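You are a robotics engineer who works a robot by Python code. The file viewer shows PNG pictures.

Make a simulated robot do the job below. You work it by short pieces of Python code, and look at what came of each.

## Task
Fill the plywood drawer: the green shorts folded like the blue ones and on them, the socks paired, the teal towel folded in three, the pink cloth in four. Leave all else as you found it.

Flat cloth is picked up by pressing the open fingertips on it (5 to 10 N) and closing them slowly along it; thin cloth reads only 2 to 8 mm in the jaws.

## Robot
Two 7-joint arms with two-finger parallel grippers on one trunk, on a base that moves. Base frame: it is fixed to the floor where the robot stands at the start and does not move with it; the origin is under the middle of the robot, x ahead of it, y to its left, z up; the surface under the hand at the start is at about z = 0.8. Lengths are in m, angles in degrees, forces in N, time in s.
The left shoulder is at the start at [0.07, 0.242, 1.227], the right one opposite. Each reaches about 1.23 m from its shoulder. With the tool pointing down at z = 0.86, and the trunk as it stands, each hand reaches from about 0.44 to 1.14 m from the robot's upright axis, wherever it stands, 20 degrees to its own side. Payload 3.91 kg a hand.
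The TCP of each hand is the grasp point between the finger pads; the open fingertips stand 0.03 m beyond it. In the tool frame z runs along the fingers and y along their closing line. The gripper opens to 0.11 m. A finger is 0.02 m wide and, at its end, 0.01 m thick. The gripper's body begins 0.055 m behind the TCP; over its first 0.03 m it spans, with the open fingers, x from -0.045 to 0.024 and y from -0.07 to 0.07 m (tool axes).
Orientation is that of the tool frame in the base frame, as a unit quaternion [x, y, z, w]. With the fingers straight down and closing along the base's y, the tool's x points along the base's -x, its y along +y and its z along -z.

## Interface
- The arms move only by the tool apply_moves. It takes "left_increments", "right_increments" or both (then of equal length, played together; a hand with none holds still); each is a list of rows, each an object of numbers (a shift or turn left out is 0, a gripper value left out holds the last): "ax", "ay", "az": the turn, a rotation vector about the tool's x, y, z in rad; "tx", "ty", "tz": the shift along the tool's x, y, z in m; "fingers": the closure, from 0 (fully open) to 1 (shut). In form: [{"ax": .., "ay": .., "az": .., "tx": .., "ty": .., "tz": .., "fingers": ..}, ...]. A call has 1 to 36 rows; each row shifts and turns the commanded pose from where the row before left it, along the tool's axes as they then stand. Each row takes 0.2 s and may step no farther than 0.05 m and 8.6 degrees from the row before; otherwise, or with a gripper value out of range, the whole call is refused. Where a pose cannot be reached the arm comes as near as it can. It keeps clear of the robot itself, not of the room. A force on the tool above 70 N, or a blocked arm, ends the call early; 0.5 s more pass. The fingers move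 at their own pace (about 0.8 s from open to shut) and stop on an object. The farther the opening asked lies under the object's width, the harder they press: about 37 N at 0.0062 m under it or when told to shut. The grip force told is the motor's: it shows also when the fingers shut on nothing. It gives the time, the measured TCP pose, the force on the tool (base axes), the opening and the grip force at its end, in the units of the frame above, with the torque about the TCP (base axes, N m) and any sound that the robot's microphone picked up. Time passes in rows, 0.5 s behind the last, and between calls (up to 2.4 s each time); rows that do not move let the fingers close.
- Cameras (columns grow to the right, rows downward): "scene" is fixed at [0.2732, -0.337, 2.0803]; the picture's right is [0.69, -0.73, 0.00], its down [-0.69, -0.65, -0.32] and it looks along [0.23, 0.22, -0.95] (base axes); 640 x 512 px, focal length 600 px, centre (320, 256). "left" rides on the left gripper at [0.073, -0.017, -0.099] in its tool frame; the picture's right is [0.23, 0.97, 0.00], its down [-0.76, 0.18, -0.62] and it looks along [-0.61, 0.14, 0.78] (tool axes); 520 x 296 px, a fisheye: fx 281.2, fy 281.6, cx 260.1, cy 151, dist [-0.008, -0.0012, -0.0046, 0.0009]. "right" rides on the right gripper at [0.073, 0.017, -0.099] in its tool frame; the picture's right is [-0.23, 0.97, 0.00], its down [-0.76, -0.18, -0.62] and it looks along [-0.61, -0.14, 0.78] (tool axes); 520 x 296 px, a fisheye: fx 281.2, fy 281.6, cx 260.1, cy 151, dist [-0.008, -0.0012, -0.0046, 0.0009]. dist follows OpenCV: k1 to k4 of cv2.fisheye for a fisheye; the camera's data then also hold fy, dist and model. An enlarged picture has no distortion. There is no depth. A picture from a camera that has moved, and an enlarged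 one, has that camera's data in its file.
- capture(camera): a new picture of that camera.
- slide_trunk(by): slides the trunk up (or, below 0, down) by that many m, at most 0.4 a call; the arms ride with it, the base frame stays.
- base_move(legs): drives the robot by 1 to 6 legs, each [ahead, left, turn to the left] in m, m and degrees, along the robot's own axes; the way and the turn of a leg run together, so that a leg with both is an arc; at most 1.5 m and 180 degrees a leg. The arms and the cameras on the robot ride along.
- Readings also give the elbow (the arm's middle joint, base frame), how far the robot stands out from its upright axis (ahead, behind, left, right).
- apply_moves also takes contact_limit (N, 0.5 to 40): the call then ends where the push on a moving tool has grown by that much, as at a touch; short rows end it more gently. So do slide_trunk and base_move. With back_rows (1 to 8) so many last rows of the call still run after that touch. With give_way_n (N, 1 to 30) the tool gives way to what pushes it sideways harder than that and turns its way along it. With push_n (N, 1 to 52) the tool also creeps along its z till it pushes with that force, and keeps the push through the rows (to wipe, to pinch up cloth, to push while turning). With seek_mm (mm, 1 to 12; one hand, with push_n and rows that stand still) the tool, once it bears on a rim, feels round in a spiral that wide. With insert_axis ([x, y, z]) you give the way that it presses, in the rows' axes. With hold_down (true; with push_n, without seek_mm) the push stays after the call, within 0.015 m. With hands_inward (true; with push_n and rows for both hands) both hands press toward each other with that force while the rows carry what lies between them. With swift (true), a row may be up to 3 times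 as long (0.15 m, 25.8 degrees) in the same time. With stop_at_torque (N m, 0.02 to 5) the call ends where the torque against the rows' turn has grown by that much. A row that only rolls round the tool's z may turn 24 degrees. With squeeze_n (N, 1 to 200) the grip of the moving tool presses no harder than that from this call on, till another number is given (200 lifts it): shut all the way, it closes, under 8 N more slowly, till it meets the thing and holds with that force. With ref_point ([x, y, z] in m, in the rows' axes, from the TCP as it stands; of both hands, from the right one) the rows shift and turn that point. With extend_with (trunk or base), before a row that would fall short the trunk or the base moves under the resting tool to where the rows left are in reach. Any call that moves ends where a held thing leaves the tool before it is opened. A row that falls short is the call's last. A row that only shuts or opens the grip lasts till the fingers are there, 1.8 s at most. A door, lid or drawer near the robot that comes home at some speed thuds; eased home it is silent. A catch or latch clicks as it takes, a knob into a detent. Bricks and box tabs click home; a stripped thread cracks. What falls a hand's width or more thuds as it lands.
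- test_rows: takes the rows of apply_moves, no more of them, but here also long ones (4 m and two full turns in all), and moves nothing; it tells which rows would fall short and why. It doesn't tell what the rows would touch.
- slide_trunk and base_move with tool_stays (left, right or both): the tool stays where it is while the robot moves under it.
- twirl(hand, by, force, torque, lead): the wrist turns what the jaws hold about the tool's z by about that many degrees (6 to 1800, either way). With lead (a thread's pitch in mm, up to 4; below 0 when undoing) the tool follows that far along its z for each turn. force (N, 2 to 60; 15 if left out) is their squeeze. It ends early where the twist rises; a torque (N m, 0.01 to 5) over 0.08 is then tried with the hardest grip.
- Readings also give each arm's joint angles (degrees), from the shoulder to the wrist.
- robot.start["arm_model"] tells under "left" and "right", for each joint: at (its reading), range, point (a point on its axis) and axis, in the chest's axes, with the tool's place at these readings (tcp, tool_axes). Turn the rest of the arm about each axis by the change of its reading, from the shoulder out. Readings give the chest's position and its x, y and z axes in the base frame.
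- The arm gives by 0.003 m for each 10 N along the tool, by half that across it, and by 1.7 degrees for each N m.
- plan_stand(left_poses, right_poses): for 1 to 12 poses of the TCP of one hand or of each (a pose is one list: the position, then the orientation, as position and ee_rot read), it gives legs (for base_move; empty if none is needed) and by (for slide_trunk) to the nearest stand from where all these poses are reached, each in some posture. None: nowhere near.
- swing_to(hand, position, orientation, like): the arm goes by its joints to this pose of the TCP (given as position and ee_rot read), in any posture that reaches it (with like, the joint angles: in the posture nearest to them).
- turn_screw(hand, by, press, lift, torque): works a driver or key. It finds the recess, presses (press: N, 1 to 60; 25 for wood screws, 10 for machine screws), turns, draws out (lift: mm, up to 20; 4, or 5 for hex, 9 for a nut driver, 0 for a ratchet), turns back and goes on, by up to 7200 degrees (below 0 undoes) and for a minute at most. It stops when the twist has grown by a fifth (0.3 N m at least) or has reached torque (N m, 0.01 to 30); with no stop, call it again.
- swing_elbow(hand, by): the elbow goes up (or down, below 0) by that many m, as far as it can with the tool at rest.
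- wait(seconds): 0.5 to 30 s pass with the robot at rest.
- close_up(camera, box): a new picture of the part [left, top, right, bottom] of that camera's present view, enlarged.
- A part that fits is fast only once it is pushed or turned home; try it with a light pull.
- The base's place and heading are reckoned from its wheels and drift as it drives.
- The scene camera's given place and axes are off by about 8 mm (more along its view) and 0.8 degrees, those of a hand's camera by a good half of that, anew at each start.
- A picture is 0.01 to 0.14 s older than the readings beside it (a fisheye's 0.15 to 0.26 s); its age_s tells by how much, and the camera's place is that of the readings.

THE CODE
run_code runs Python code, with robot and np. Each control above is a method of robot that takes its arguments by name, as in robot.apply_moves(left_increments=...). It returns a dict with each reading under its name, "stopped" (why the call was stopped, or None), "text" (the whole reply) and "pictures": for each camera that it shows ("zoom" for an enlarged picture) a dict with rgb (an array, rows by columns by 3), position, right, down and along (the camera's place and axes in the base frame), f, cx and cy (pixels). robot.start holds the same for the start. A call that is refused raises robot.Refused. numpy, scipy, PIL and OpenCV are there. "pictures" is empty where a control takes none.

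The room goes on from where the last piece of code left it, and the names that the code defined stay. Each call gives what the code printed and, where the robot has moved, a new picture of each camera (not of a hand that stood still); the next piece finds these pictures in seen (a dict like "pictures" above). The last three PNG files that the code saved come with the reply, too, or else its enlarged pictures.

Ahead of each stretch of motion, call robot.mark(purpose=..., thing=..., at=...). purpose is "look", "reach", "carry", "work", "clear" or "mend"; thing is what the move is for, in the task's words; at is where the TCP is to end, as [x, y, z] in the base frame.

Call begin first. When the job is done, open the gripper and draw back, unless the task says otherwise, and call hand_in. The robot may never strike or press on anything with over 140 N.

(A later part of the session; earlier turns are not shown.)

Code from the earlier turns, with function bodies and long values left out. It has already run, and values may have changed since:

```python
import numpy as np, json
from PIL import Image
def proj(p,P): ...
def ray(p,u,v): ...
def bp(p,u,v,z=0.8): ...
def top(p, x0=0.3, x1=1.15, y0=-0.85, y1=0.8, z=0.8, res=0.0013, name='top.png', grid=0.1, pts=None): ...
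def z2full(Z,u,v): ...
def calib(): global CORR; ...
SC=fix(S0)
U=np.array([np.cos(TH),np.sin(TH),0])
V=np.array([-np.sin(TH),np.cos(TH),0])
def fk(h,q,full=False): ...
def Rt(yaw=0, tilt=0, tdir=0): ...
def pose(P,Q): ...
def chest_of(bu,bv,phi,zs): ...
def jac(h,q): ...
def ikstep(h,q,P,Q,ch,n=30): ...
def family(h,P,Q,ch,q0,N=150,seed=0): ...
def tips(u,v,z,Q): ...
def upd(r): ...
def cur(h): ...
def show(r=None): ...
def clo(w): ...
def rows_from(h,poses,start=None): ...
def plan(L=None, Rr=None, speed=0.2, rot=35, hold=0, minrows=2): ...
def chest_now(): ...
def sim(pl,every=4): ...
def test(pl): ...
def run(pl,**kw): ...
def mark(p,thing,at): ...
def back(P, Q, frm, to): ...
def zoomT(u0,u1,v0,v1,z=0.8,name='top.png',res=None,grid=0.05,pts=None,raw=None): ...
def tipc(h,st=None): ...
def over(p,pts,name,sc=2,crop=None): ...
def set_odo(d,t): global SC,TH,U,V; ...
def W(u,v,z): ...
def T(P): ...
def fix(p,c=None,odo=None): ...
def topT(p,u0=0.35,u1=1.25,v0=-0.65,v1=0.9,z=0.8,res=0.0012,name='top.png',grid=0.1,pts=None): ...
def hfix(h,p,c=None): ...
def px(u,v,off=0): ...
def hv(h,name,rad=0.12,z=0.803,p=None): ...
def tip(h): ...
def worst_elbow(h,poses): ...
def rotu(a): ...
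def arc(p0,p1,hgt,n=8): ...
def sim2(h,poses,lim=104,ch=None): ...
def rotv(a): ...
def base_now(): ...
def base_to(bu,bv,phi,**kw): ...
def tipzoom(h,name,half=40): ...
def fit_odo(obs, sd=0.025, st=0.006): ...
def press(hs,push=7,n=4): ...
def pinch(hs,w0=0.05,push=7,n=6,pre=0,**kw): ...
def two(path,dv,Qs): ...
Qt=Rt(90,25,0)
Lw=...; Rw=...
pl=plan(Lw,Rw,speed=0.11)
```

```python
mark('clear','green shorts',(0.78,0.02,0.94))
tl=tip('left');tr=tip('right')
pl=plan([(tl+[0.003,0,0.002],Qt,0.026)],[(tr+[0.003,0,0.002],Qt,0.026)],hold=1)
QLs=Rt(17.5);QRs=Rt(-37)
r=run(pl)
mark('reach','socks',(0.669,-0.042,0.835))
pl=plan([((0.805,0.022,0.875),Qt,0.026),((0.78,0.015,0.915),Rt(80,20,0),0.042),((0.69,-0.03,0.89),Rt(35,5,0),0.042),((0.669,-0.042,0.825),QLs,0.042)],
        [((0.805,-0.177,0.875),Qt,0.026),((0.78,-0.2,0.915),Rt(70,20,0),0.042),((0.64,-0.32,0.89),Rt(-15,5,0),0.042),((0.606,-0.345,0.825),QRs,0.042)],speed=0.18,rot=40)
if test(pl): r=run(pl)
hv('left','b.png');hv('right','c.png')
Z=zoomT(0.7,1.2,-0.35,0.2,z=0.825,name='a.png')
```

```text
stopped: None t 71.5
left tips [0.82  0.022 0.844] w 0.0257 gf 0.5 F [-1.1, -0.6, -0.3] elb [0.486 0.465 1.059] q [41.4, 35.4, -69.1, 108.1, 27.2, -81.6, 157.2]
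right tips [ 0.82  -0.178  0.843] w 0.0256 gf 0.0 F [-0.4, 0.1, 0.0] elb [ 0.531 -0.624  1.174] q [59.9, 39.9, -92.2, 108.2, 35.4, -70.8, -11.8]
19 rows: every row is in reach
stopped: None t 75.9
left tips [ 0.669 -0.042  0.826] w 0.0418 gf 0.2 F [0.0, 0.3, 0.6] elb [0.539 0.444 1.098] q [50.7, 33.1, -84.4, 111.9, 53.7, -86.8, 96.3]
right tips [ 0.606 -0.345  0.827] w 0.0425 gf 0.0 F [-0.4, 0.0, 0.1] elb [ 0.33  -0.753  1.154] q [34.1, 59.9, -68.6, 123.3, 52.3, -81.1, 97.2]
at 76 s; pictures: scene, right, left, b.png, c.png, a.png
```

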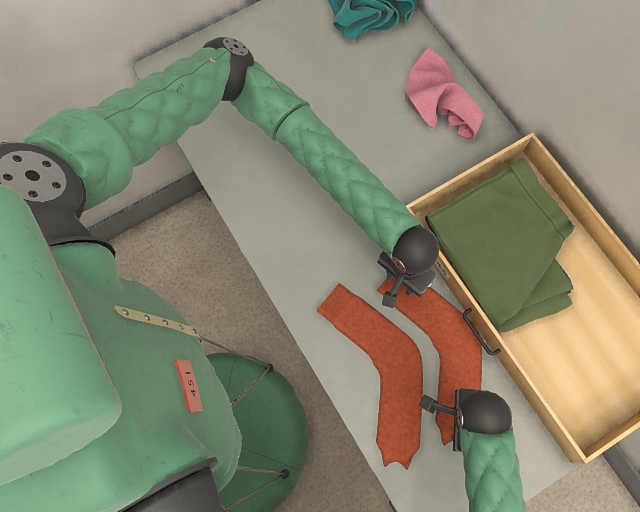

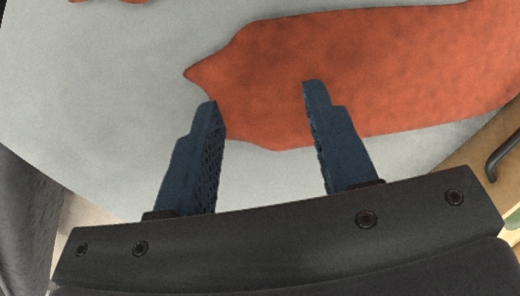

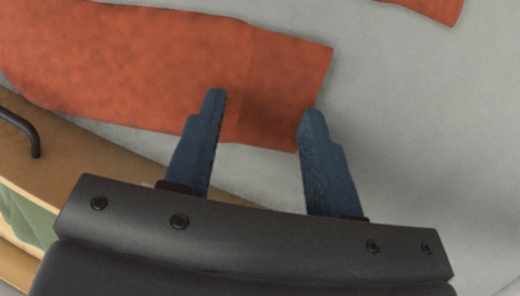

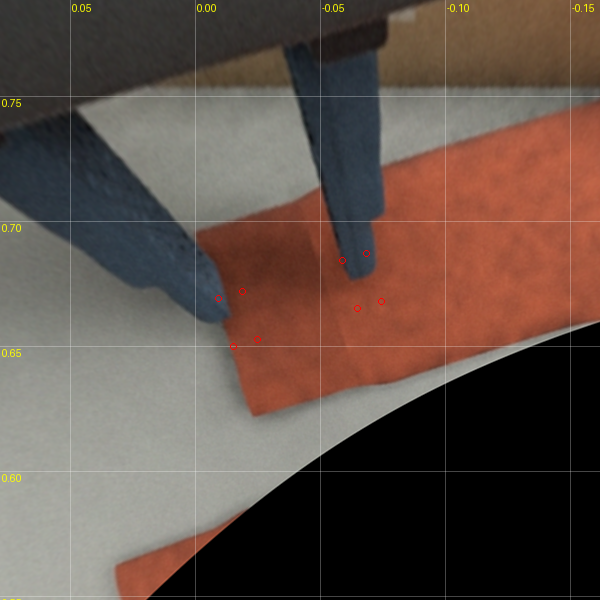

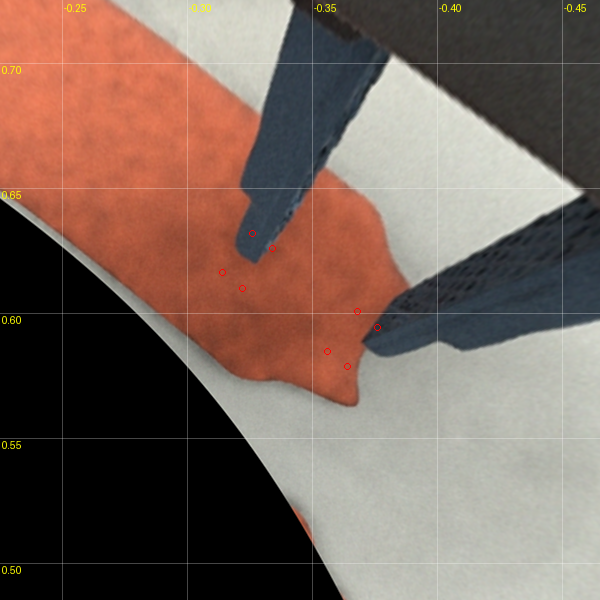

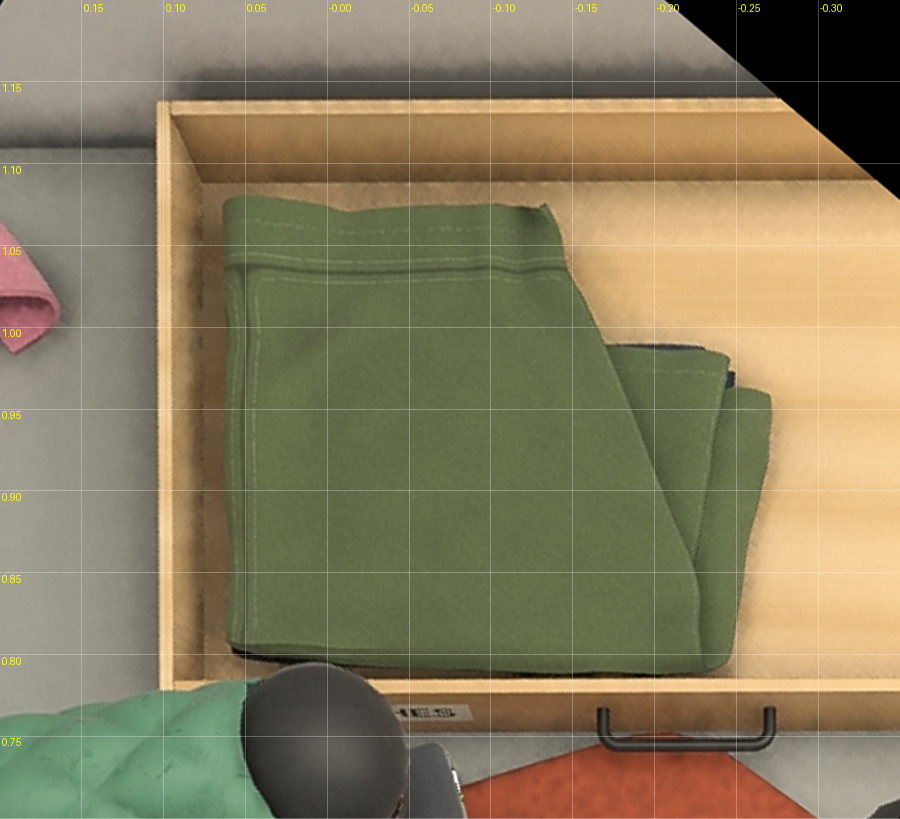

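```python
def grab(hs,w0,push=7,n=5,pre=4,**kw):
    return pinch(hs,w0,push,n,pre,**kw)
pl=plan([((0.670,-0.045,0.808),QLs)],[((0.608,-0.342,0.808),QRs)],speed=0.06)
r=run(pl)
r=grab({'left':(0.006,-0.018),'right':(0.0115,0.015)},0.042)
Z=zoomT(0.38,0.8,-0.46,0.1,z=0.803,name='a.png',pts=[tip('left'),tip('right')])
```

```text
stopped: None t 77.0
left tips [ 0.67  -0.046  0.808] w 0.0418 gf 0.0 F [0.0, 0.1, 0.3] elb [0.536 0.438 1.09 ] q [49.8, 32.4, -84.9, 110.4, 52.0, -85.8, 96.1]
right tips [ 0.608 -0.342  0.808] w 0.0425 gf 0.1 F [-0.1, -0.2, -0.3] elb [ 0.333 -0.748  1.147] q [34.0, 59.0, -70.0, 121.7, 50.7, -79.2, 97.4]
stopped: None t 79.6
left tips [ 0.676 -0.063  0.802] w 0.0041 gf 5.8 F [-0.3, 0.9, 6.4] elb [0.542 0.42  1.083] q [49.7, 30.2, -84.9, 108.3, 51.5, -86.2, 96.3]
right tips [ 0.62  -0.327  0.803] w 0.0031 gf 36.7 F [-1.4, -1.3, 5.9] elb [ 0.344 -0.735  1.134] q [34.3, 56.8, -69.9, 120.0, 50.6, -79.9, 97.2]
at 80 s; pictures: scene, right, left, a.png
```

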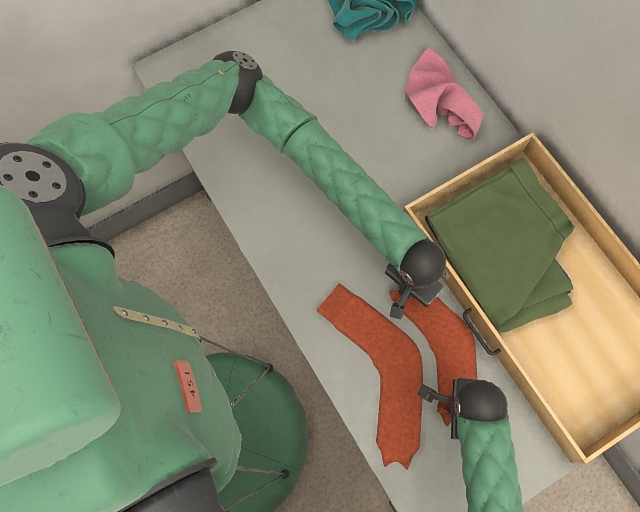

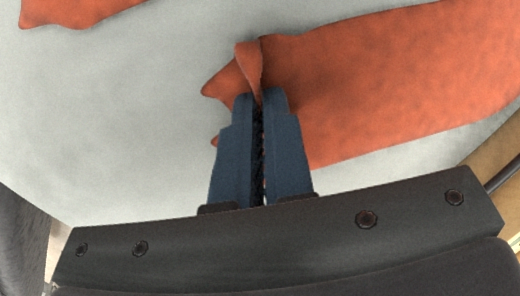

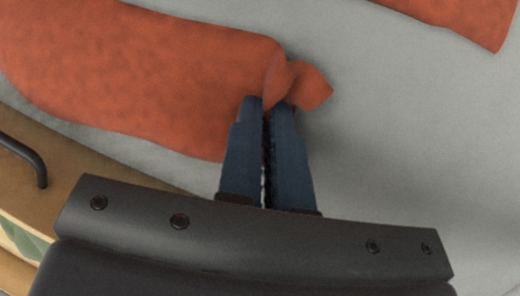

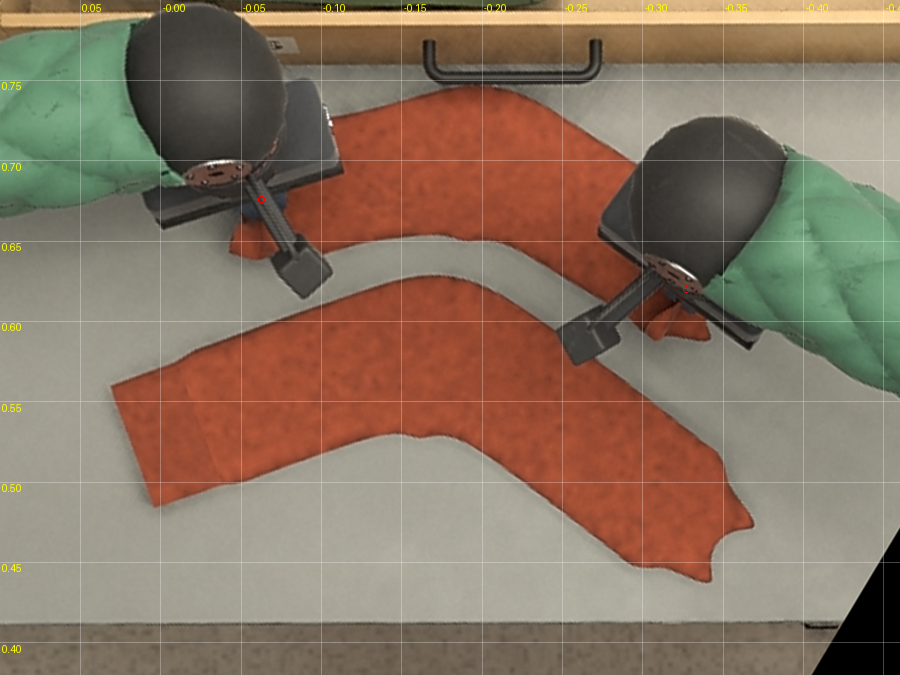

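```python
mark('carry','socks',(0.540,-0.033,0.84))
tl=tip('left');tr=tip('right'); el=np.array([0.539,-0.034,0.810]); er=np.array([0.493,-0.298,0.810])
def hop(a,b,prof): return [a+(b-a)*s_+np.array([0,0,h]) for s_,h in prof]
prof=[(0.12,0.035),(0.45,0.06),(0.8,0.035),(1,0)]
QLe=Rt(19.5);QRe=Rt(-35)
pl=plan([(p,QLe) for p in hop(tl,el,prof)],[(p,QRe) for p in hop(tr,er,prof)],speed=0.09)
if test(pl): r=run(pl)
Z=zoomT(0.38,0.8,-0.46,0.1,z=0.803,name='a.png',pts=[tip('left'),tip('right')])
```

```text
12 rows: every row is in reach
stopped: stopped in row 12 (right hand): the arm was blocked (forearm on something outside); the commanded pose is now the measured one t 83.4
left tips [ 0.542 -0.035  0.812] w 0.0041 gf 5.8 F [0.2, -0.2, 0.5] elb [0.492 0.465 1.064] q [44.1, 35.6, -87.9, 123.3, 45.0, -89.5, 107.7]
right tips [ 0.5   -0.302  0.814] w 0.0031 gf 36.5 F [0.0, -0.1, -0.4] elb [ 0.317 -0.755  1.147] q [32.2, 60.4, -77.5, 132.3, 43.1, -80.8, 107.1]
at 84 s; hardest press of base, trunk or arm so far: 76 N; pictures: scene, right, left, a.png
```

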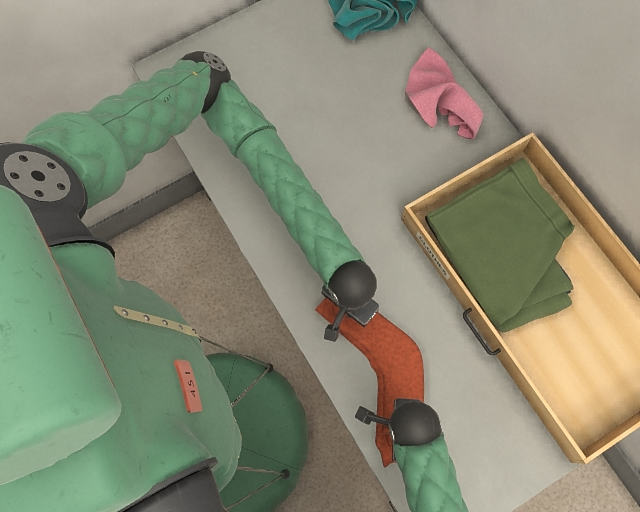

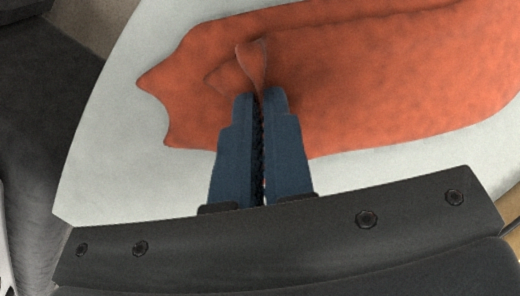

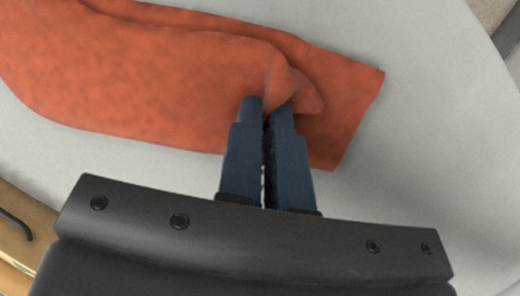

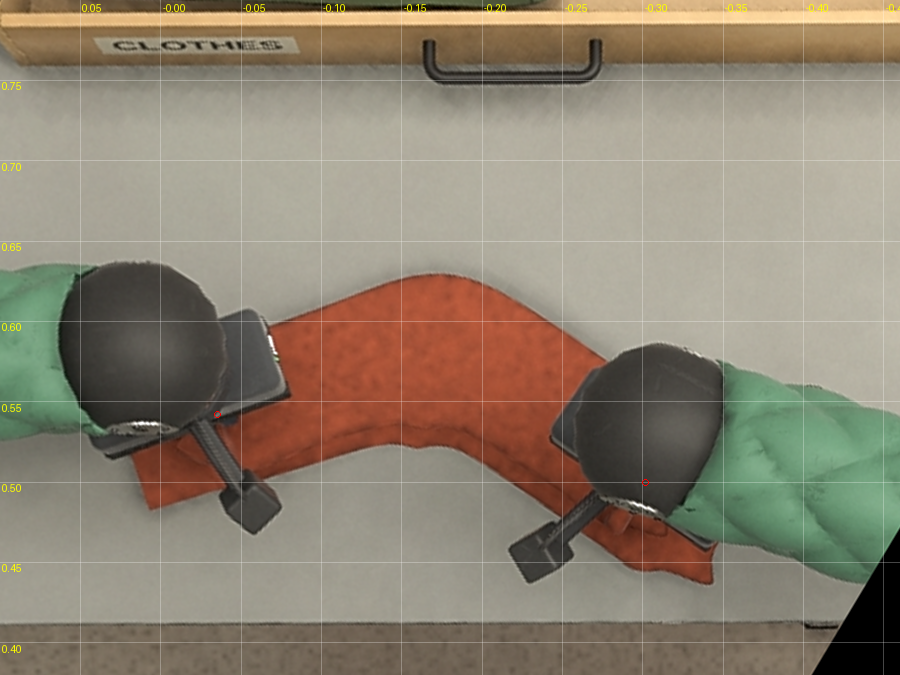

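```python
print(r['text'])
p=robot.capture(camera='right')['pictures']['right']; PRb=p
im=Image.fromarray((255*(p['rgb']/255.)**0.6).astype(np.uint8)).resize((1300,740),Image.BICUBIC); im.save('a.png')
p2=robot.capture(camera='left')['pictures']['left']
Image.fromarray((255*(p2['rgb']/255.)**0.6).astype(np.uint8)).resize((1300,740),Image.BICUBIC).save('b.png')
for uv in[(5,20),(90,5),(60,130),(10,140),(5,200),(30,250)]:
    d=ray(p,*uv); print(uv,np.array([d@U,d@V,d[2]]))
print(T(p['position']))
Image.fromarray(robot.close_up(camera='scene',box=[380,380,640,512])['pictures']['zoom']['rgb']).save('c.png')
```

```text
clock: 83.4
left_position: [0.5133, -0.1715, 0.8417]
left_ee_rot: [-0.042, 0.999, -0.001, -0.001]
left_ft_force: [0.2, -0.2, 0.5]
left_ft_torque: [0.03, 0.04, 0.01]
left_gripper_width: 0.0041
left_grip_force: 5.8
left_joint angles: [44.1, 35.6, -87.9, 123.3, 45.0, -89.5, 107.7]
left_elbow: [0.593, 0.325, 1.064]
right_position: [0.4048, -0.4184, 0.8439]
right_ee_rot: [0.423, 0.906, -0.003, 0.0]
right_ft_force: [0.0, -0.1, -0.4]
right_ft_torque: [0.03, -0.02, -0.02]
right_gripper_width: 0.0031
right_grip_force: 36.5
right_joint angles: [32.2, 60.4, -77.5, 132.3, 43.1, -80.8, 107.1]
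right_elbow: [0.112, -0.81, 1.147]
left joints allow a turn about the tool's z of: [320.0, -130.0]
right joints allow a turn about the tool's z of: [140.0, -310.0]
the right forearm leant on something, up to 77 N
trunk travel left (down, up): [-0.84, 0.1]
robot x, y, heading: [0.0713, -0.0774, -15.9]
stands out: [0.51, 0.27, 0.6, 0.78]
chest position: [0.0814, -0.0814, 1.3941]
chest axes: [[0.9627, -0.2705, -0.0066], [0.2705, 0.9627, 0.0017], [0.0059, -0.0034, 1.0]]
hardest press of base, trunk or arm so far: 76 N
stops so far: 1
stopped in row 12 (right hand): the arm was blocked (forearm on something outside); the commanded pose is now the measured one
(5, 20) [-0.565 -0.522 -0.639]
(90, 5) [-0.365 -0.419 -0.831]
(60, 130) [-0.215 -0.75  -0.626]
(10, 140) [-0.345 -0.793 -0.502]
(5, 200) [-0.265 -0.893 -0.365]
(30, 250) [-0.119 -0.95  -0.288]
[ 0.45  -0.244  0.942]
at 84 s; hardest press of base, trunk or arm so far: 76 N; pictures: a.png, b.png, c.png
```

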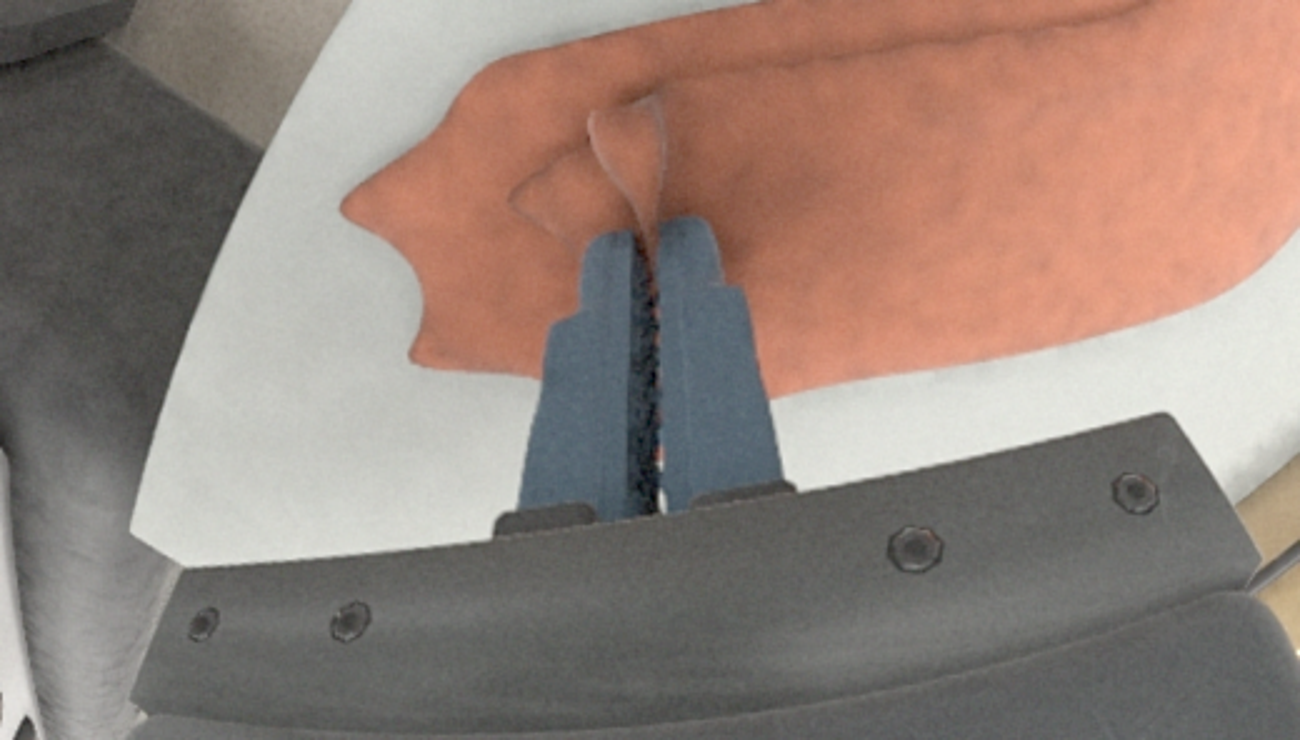

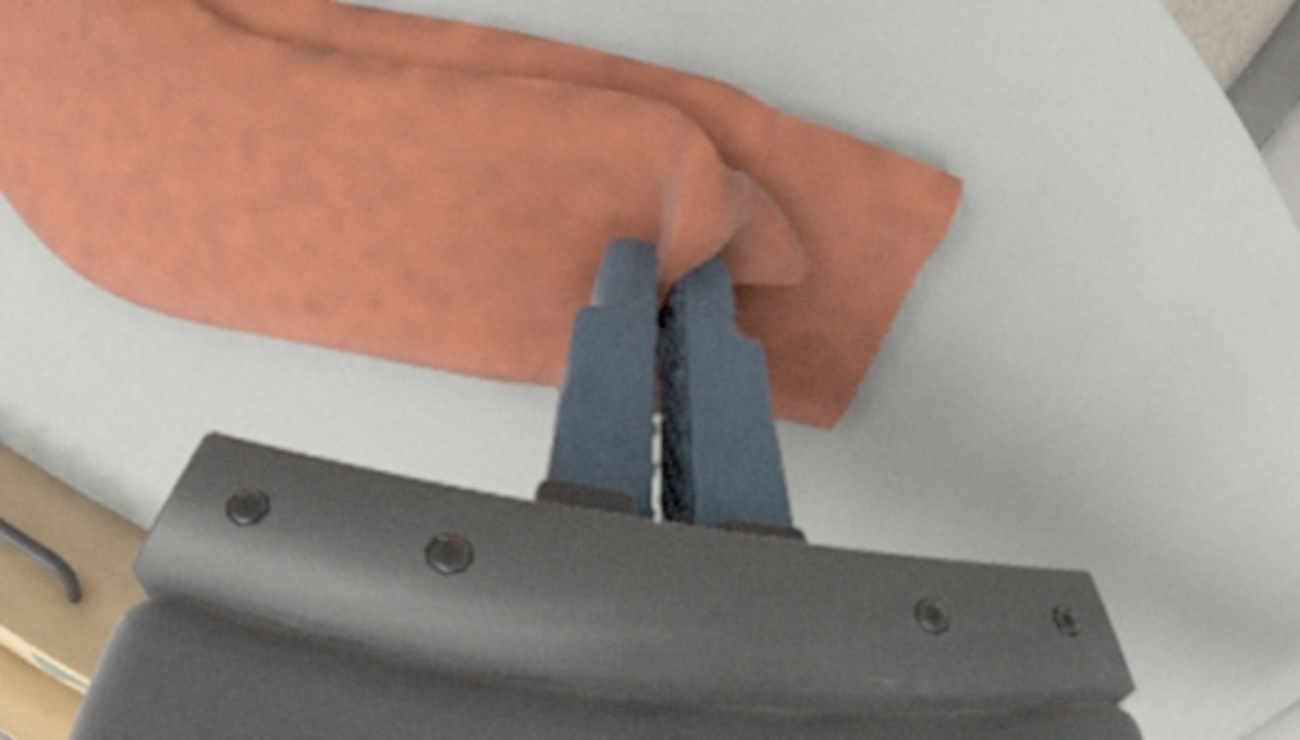

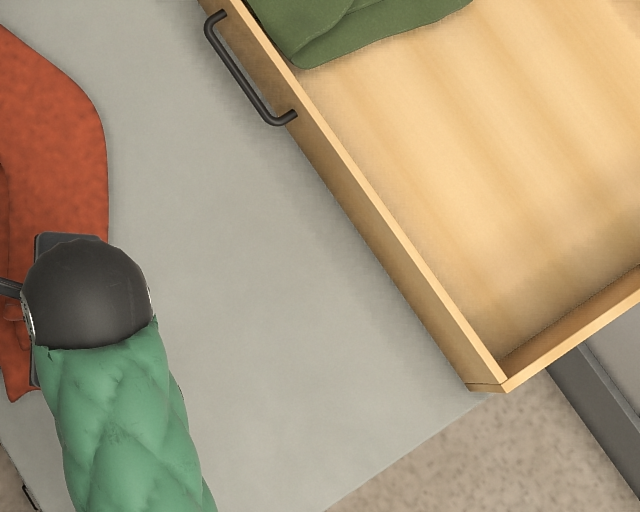

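```python
mark('clear','socks',(0.53,-0.02,0.89))
tl=tip('left');tr=tip('right')
pl=plan([(tl+[-0.003,0.008,-0.003],QLe,0.022),(tl+[-0.008,0.024,-0.003],QLe,0.045),(tl+[-0.008,0.03,0.02],QLe,0.045),(tl+[0.03,0.07,0.09],Rt(15),0.045)],
        [(tr+[0,0,0.001],QRe,0.022),(tr+[0,0,0.002],QRe,0.05),(tr+[0.005,0.004,0.025],QRe,0.05),(tr+[0.06,0.03,0.07],Rt(-15),0.05)],speed=0.07)
if test(pl): r=run(pl)
if not r['stopped']:
    mark('reach','socks',(0.575,-0.178,0.835))
    r=base_to(0.11,0.03,0.5)
Z=zoomT(0.38,0.8,-0.46,0.1,z=0.805,name='a.png',pts=[tip('left'),tip('right')])
```

```text
11 rows: every row is in reach
stopped: None t 86.2
left tips [0.572 0.035 0.902] w 0.0452 gf 0.1 F [0.0, -0.2, 0.4] elb [0.492 0.533 1.134] q [50.4, 44.3, -83.8, 130.9, 54.0, -91.2, 100.5]
right tips [ 0.56  -0.271  0.884] w 0.0499 gf 0.1 F [-0.3, 0.1, -0.1] elb [ 0.377 -0.737  1.159] q [42.1, 57.0, -76.6, 132.8, 52.2, -86.6, 87.9]
stopped: None t 87.9
left tips [0.588 0.136 0.902] w 0.0452 gf 0.0 F [-0.7, -0.3, -0.2] elb [0.496 0.63  1.134] q [50.3, 44.4, -83.7, 130.9, 54.0, -91.2, 100.5]
right tips [ 0.584 -0.17   0.885] w 0.0499 gf 0.1 F [-0.2, 0.0, 0.2] elb [ 0.412 -0.641  1.158] q [42.2, 56.9, -76.6, 132.7, 52.5, -86.8, 87.9]
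base (np.float64(0.11281347686410466), np.float64(0.029431037957838295), np.float64(0.6110256168179813))
at 88 s; hardest press of base, trunk or arm so far: 76 N; pictures: scene, right, left, a.png
```

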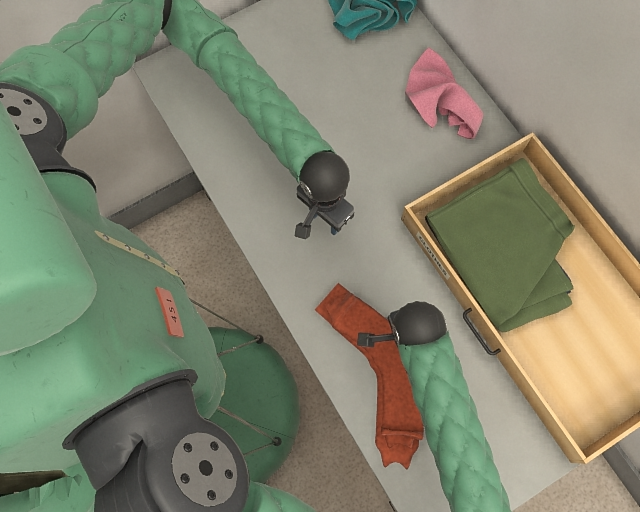

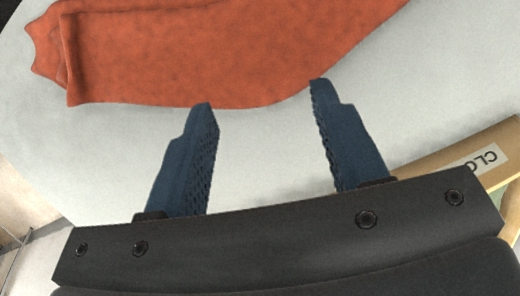

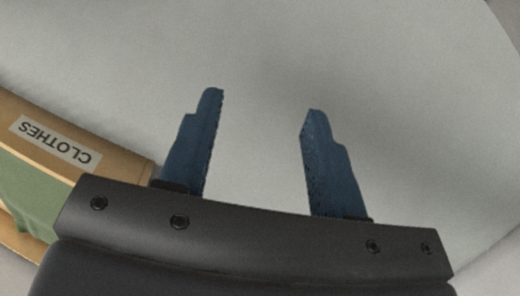

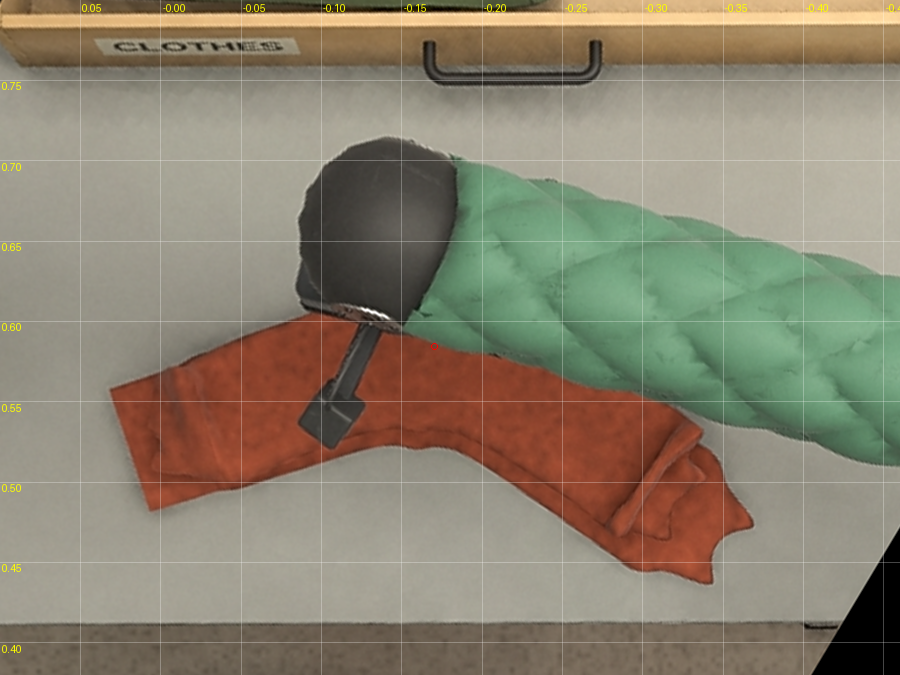

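```python
hv('right','a.png',0.2,0.805); hv('left','b.png',0.25,0.80); ZL=tipzoom('left','c.png')
```

```text
left [[249.0, 238.0], [290.0, 196.0], [227.0, 219.0], [268.0, 177.0], [351.0, 324.0], [392.0, 282.0], [373.0, 344.0], [414.0, 301.0]]
at 88 s; hardest press of base, trunk or arm so far: 76 N; pictures: a.png, b.png, c.png
```

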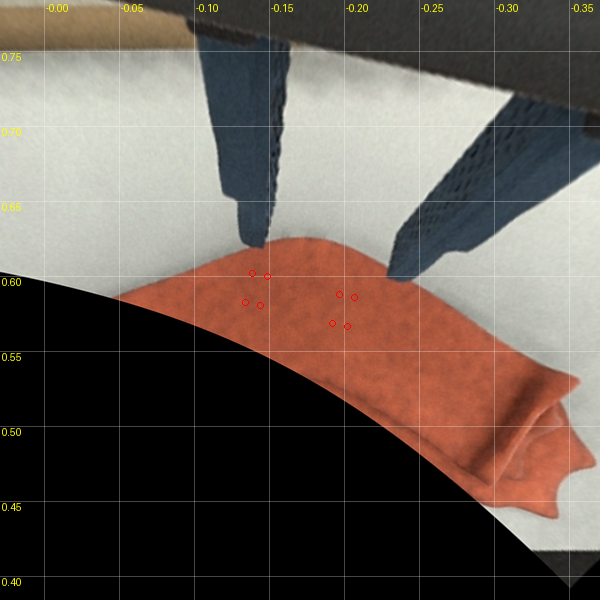

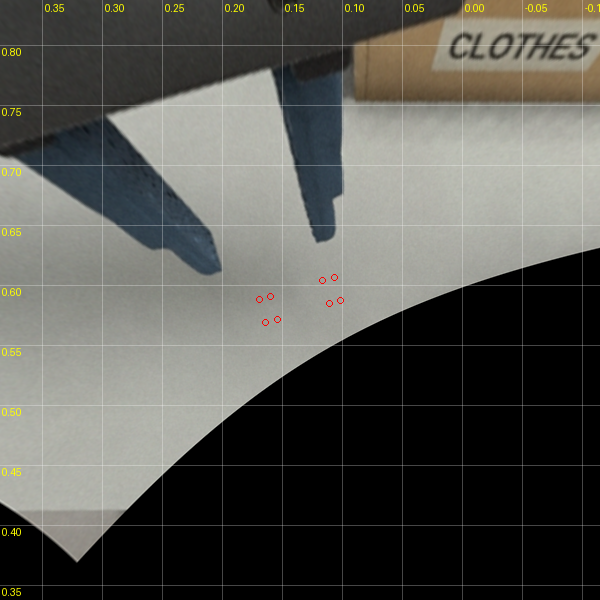

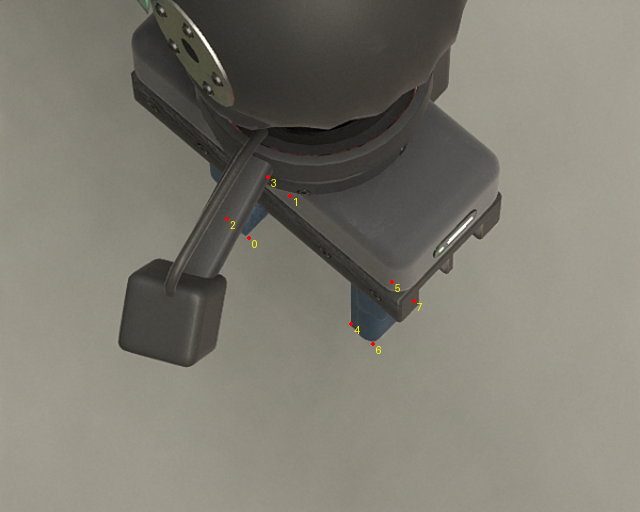

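```python
QH=Rt(-8)
pl=plan(None,[((0.578,-0.175,0.84),QH,0.054),((0.577,-0.176,0.812),QH,0.054)],speed=0.12)
r=run(pl)
r=grab({'right':(0,0)},0.054,9,7,5)
Z=zoomT(0.38,0.8,-0.46,0.1,z=0.805,name='a.png',pts=[tip('right')])
```

```text
stopped: None t 90.0
left tips [0.588 0.134 0.902] w 0.0452 gf 0.2 F [-0.3, -0.2, -0.2] elb [0.496 0.629 1.134] q [50.4, 44.4, -83.7, 130.8, 54.0, -91.2, 100.4]
right tips [ 0.577 -0.177  0.813] w 0.0538 gf 0.0 F [0.0, -0.4, 0.0] elb [ 0.398 -0.636  1.136] q [38.2, 55.9, -79.5, 127.5, 47.1, -81.3, 80.9]
stopped: None t 98.3
left tips [0.588 0.134 0.902] w 0.0452 gf 0.0 F [-0.3, -0.1, 0.3] elb [0.496 0.629 1.134] q [50.4, 44.4, -83.7, 130.8, 54.0, -91.2, 100.4]
right tips [ 0.577 -0.176  0.804] w 0.0068 gf 12.7 F [0.0, 0.5, 9.1] elb [ 0.397 -0.634  1.133] q [37.6, 55.6, -79.6, 126.7, 46.4, -80.6, 80.5]
at 98 s; hardest press of base, trunk or arm so far: 76 N; pictures: scene, right, a.png
```

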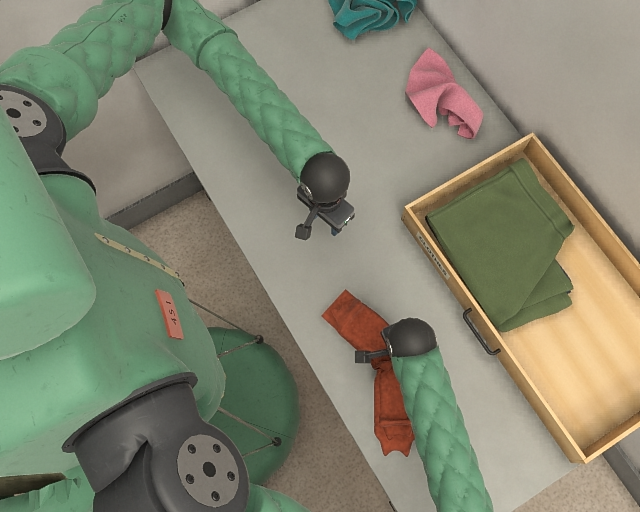

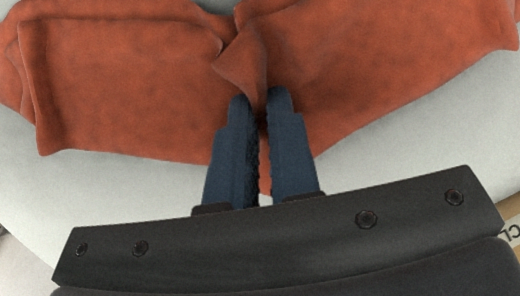

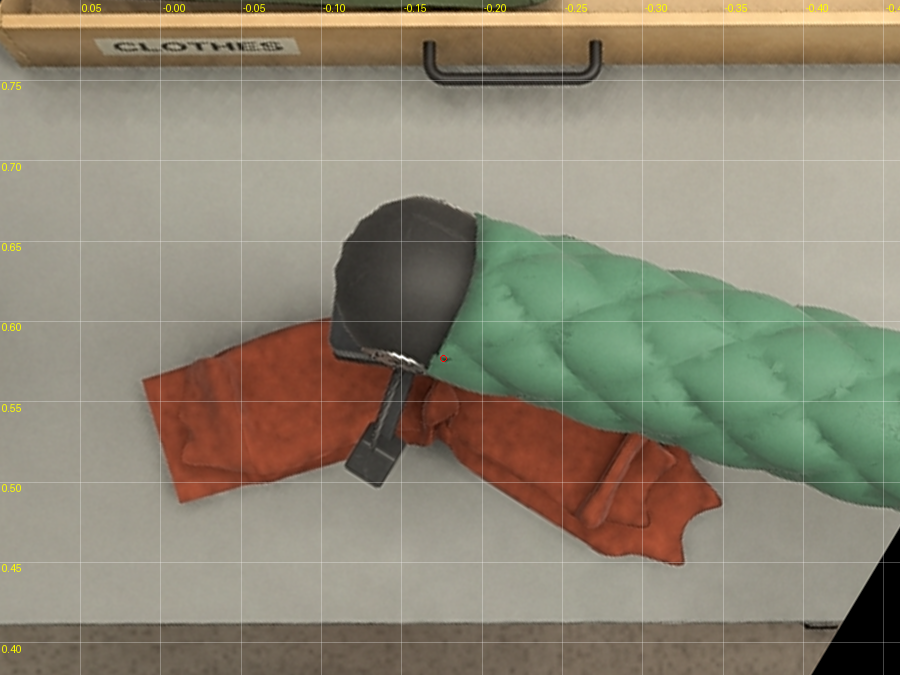

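```python
mark('carry','socks',(0.80,-0.465,0.855))
pl=plan(None,[((0.578,-0.177,0.88),QH),((0.595,-0.185,1.0),Rt(-25,8,0)),((0.68,-0.25,1.085),Rt(-80,20,0))],speed=0.16,rot=40)
els,qs,es=sim2('right',pl['right'],108); print(els[::3],es.max())
if test(pl): r=run(pl)
Image.fromarray(robot.close_up(camera='scene',box=[380,280,600,456])['pictures']['zoom']['rgb']).save('a.png')
Image.fromarray(robot.close_up(camera='right',box=[110,0,410,220])['pictures']['zoom']['rgb']).save('b.png')
```

```text
[[ 0.4   -0.635  1.136]
 [ 0.406 -0.649  1.167]
 [ 0.411 -0.661  1.195]
 [ 0.398 -0.675  1.214]
 [ 0.383 -0.688  1.231]] 4.211898318985493e-06
15 rows: every row is in reach
stopped: None t 101.8
left tips [0.588 0.134 0.902] w 0.0452 gf 0.1 F [-0.2, -0.3, 0.2] elb [0.496 0.629 1.134] q [50.4, 44.4, -83.7, 130.9, 54.0, -91.2, 100.4]
right tips [ 0.68  -0.249  1.083] w 0.0067 gf 12.3 F [0.0, -0.2, -0.2] elb [ 0.374 -0.692  1.235] q [44.4, 66.4, -54.5, 140.2, 54.7, -90.0, 146.4]
at 103 s; hardest press of base, trunk or arm so far: 76 N; pictures: scene, right, a.png, b.png
```

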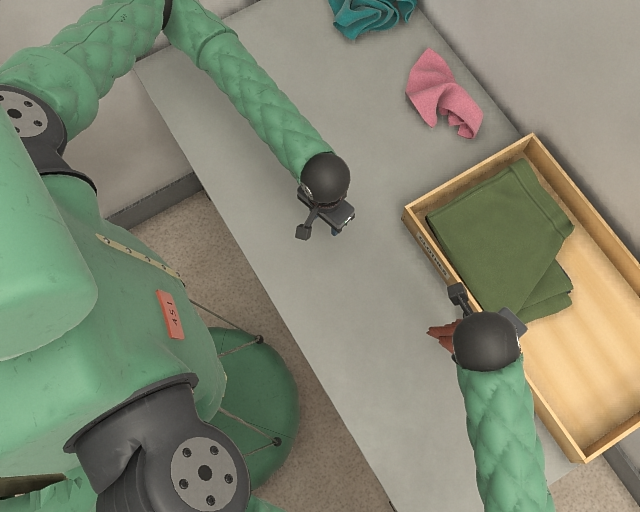

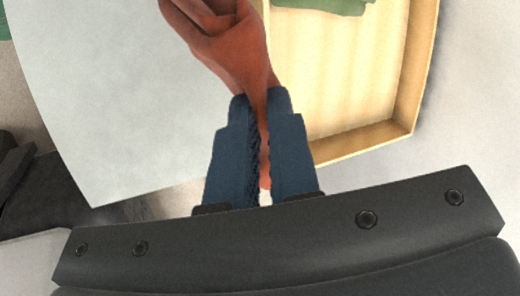

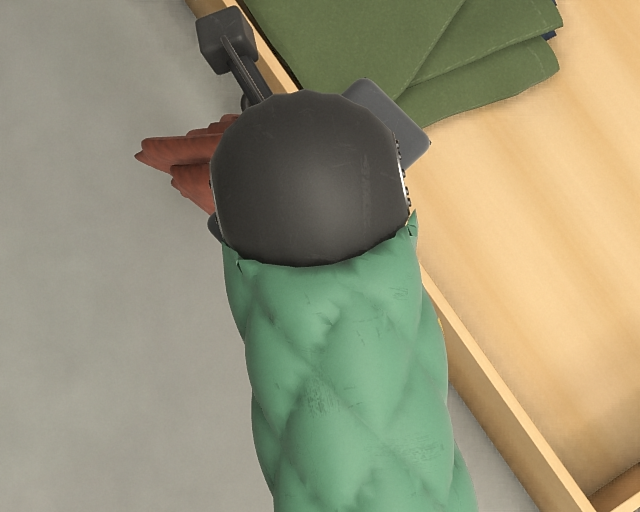

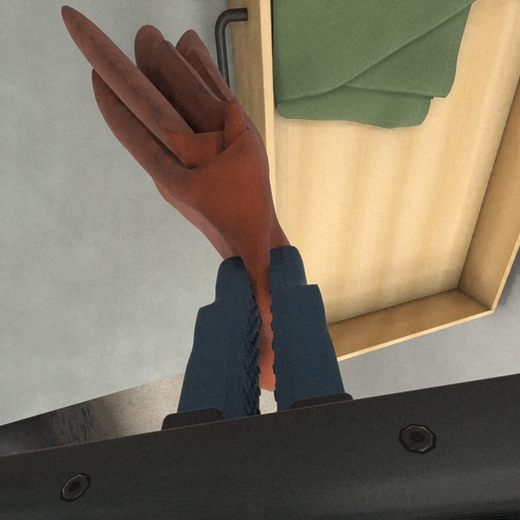

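```python
def tri(obs):
    A=np.zeros((3,3));b=np.zeros(3)
    for p,u,v in obs:
        d=ray(p,u,v); M=np.eye(3)-np.outer(d,d); A+=M; b+=M@p['position']
    X=np.linalg.solve(A,b); return T(X),[round(float(np.linalg.norm(np.cross(X-p['position'],ray(p,u,v)))),4) for p,u,v in obs]
def hzoom(h,box):
    f=robot.capture(camera=h)['pictures'][h]; z=dict(robot.close_up(camera=h,box=box)['pictures']['zoom'])
    z['B']=np.array([f['right'],f['down'],f['along']]).T; return hfix(h,z)
Zs=fix(robot.close_up(camera='scene',box=[380,280,600,456])['pictures']['zoom']); Zh=hzoom('right',[110,0,410,220])
print(tri([(Zs,136,155),(Zh,64,8)]),tri([(Zs,172,180),(Zh,94,70)]),tri([(Zs,222,117),(Zh,188,30)]))
p=hfix('right',seen['right'])
for uv in[(0,240),(68,225),(30,185),(35,143),(5,132)]:
    d=ray(p,*uv); print(uv,np.array([d@U,d@V,d[2]]))
print(T(p['position']))
```

```text
(array([ 0.634, -0.167,  0.914]), [0.0023, 0.0023]) (array([ 0.642, -0.194,  0.926]), [0.0025, 0.0025]) (array([ 0.698, -0.177,  0.917]), [0.0004, 0.0004])
(0, 240) [-0.682 -0.511 -0.524]
(68, 225) [-0.475 -0.617 -0.628]
(30, 185) [-0.556 -0.464 -0.689]
(35, 143) [-0.508 -0.373 -0.777]
(5, 132) [-0.586 -0.29  -0.756]
[ 0.639 -0.178  1.2  ]
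at 103 s; hardest press of base, trunk or arm so far: 76 N; pictures: 113_zoom.png, 115_zoom.png
```

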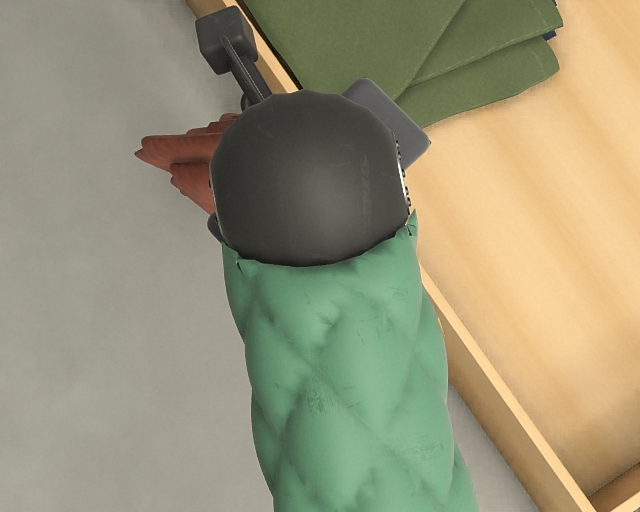

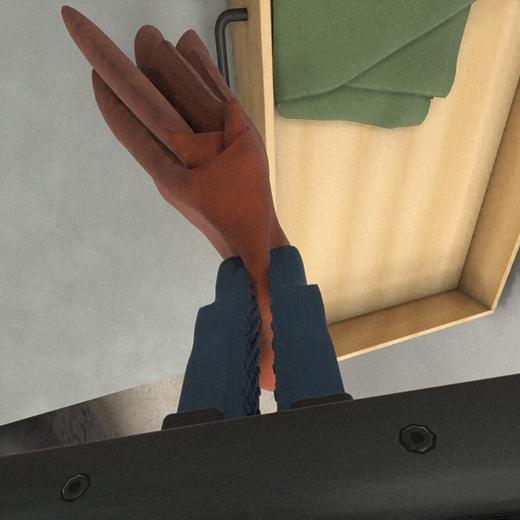

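```python
Qa=Rt(-95,22,0); Qb=Rt(-100,25,0)
pl=plan(None,[((0.85,-0.39,1.10),Rt(-88,22,0)),((1.0,-0.485,1.07),Qa),((1.04,-0.495,1.015),Qa),((0.995,-0.488,0.97),Qa),((0.92,-0.477,0.905),Qb),((0.855,-0.468,0.855),Qb),((0.818,-0.465,0.83),Qb)],speed=0.14)
els,qs,es=sim2('right',pl['right'],108); print(np.c_[els,qs[:,5:]][::3],els[-1],es.max()); test(pl)
```

```text
[[  0.374  -0.694   1.234 -89.195 144.802]
 [  0.364  -0.704   1.253 -84.907 139.389]
 [  0.368  -0.703   1.257 -81.766 133.928]
 [  0.387  -0.694   1.25  -79.855 128.473]
 [  0.42   -0.674   1.237 -78.146 122.452]
 [  0.459  -0.645   1.22  -75.936 117.819]
 [  0.459  -0.635   1.196 -70.796 116.786]
 [  0.403  -0.662   1.187 -64.589 125.659]
 [  0.356  -0.682   1.186 -58.388 134.411]
 [  0.319  -0.696   1.191 -53.679 140.493]] [ 0.313 -0.699  1.192] 3.0124978695468226e-06
29 rows: every row is in reach
at 103 s; hardest press of base, trunk or arm so far: 76 N; pictures: scene
```

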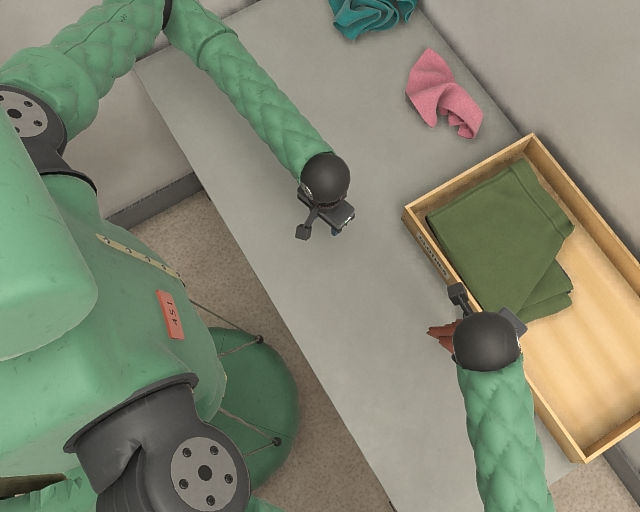

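```python
mark('look','obstacle beside the right elbow',(0.60,0.13,1.03))
Ql=Rt(-115,55,-115)
plL=plan([((0.59,0.12,1.02),Ql)],None,speed=0.16,rot=42)
els,qs,es=sim2('left',plL['left'],108); print(els[:,1].max(),es.max(),qs[-1])
if test(plL) and els[:,1].max()<0.72:
    r=run(plL)
    PO=robot.capture(camera='left')['pictures']['left']
    Image.fromarray((255*(PO['rgb']/255.)**0.7).astype(np.uint8)).resize((1300,740),Image.BICUBIC).save('a.png')
```

```text
0.7329770753855203 5.301223863383809e-05 [ 57.731  59.195 -83.92  124.916 115.695 -51.849 -71.04 ]
18 rows: every row is in reach
at 103 s; hardest press of base, trunk or arm so far: 76 N; pictures: scene
```

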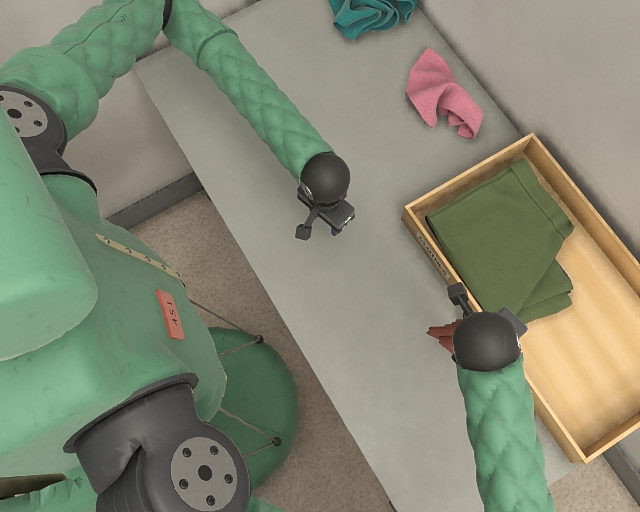

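```python
Ql=Rt(-112,52,-112)
plL=plan([((0.59,0.04,1.0),Ql)],None,speed=0.16,rot=42)
els,qs,es=sim2('left',plL['left'],108); print(els[:,1].max(),es.max(),qs[-1])
if els[:,1].max()<0.70 and test(plL):
    r=run(plL)
    PO=robot.capture(camera='left')['pictures']['left']
    Image.fromarray((255*(PO['rgb']/255.)**0.7).astype(np.uint8)).resize((1300,740),Image.BICUBIC).save('a.png')
```

```text
0.6912284739505075 5.08393278936365e-05 [ 61.838  50.698 -90.563 124.967 104.21  -44.447 -56.692]
18 rows: every row is in reach
stopped: None t 106.7
left tips [0.59  0.041 1.   ] w 0.0452 gf 0.1 F [-0.7, 1.4, -0.7] elb [0.498 0.675 1.214] q [60.7, 51.1, -89.3, 126.3, 102.6, -44.7, -55.3]
right tips [ 0.68  -0.25   1.082] w 0.0067 gf 12.1 F [0.1, 0.0, -0.3] elb [ 0.372 -0.693  1.235] q [44.4, 66.5, -54.5, 140.2, 54.6, -89.8, 146.2]
at 107 s; hardest press of base, trunk or arm so far: 76 N; pictures: scene, left, a.png
```

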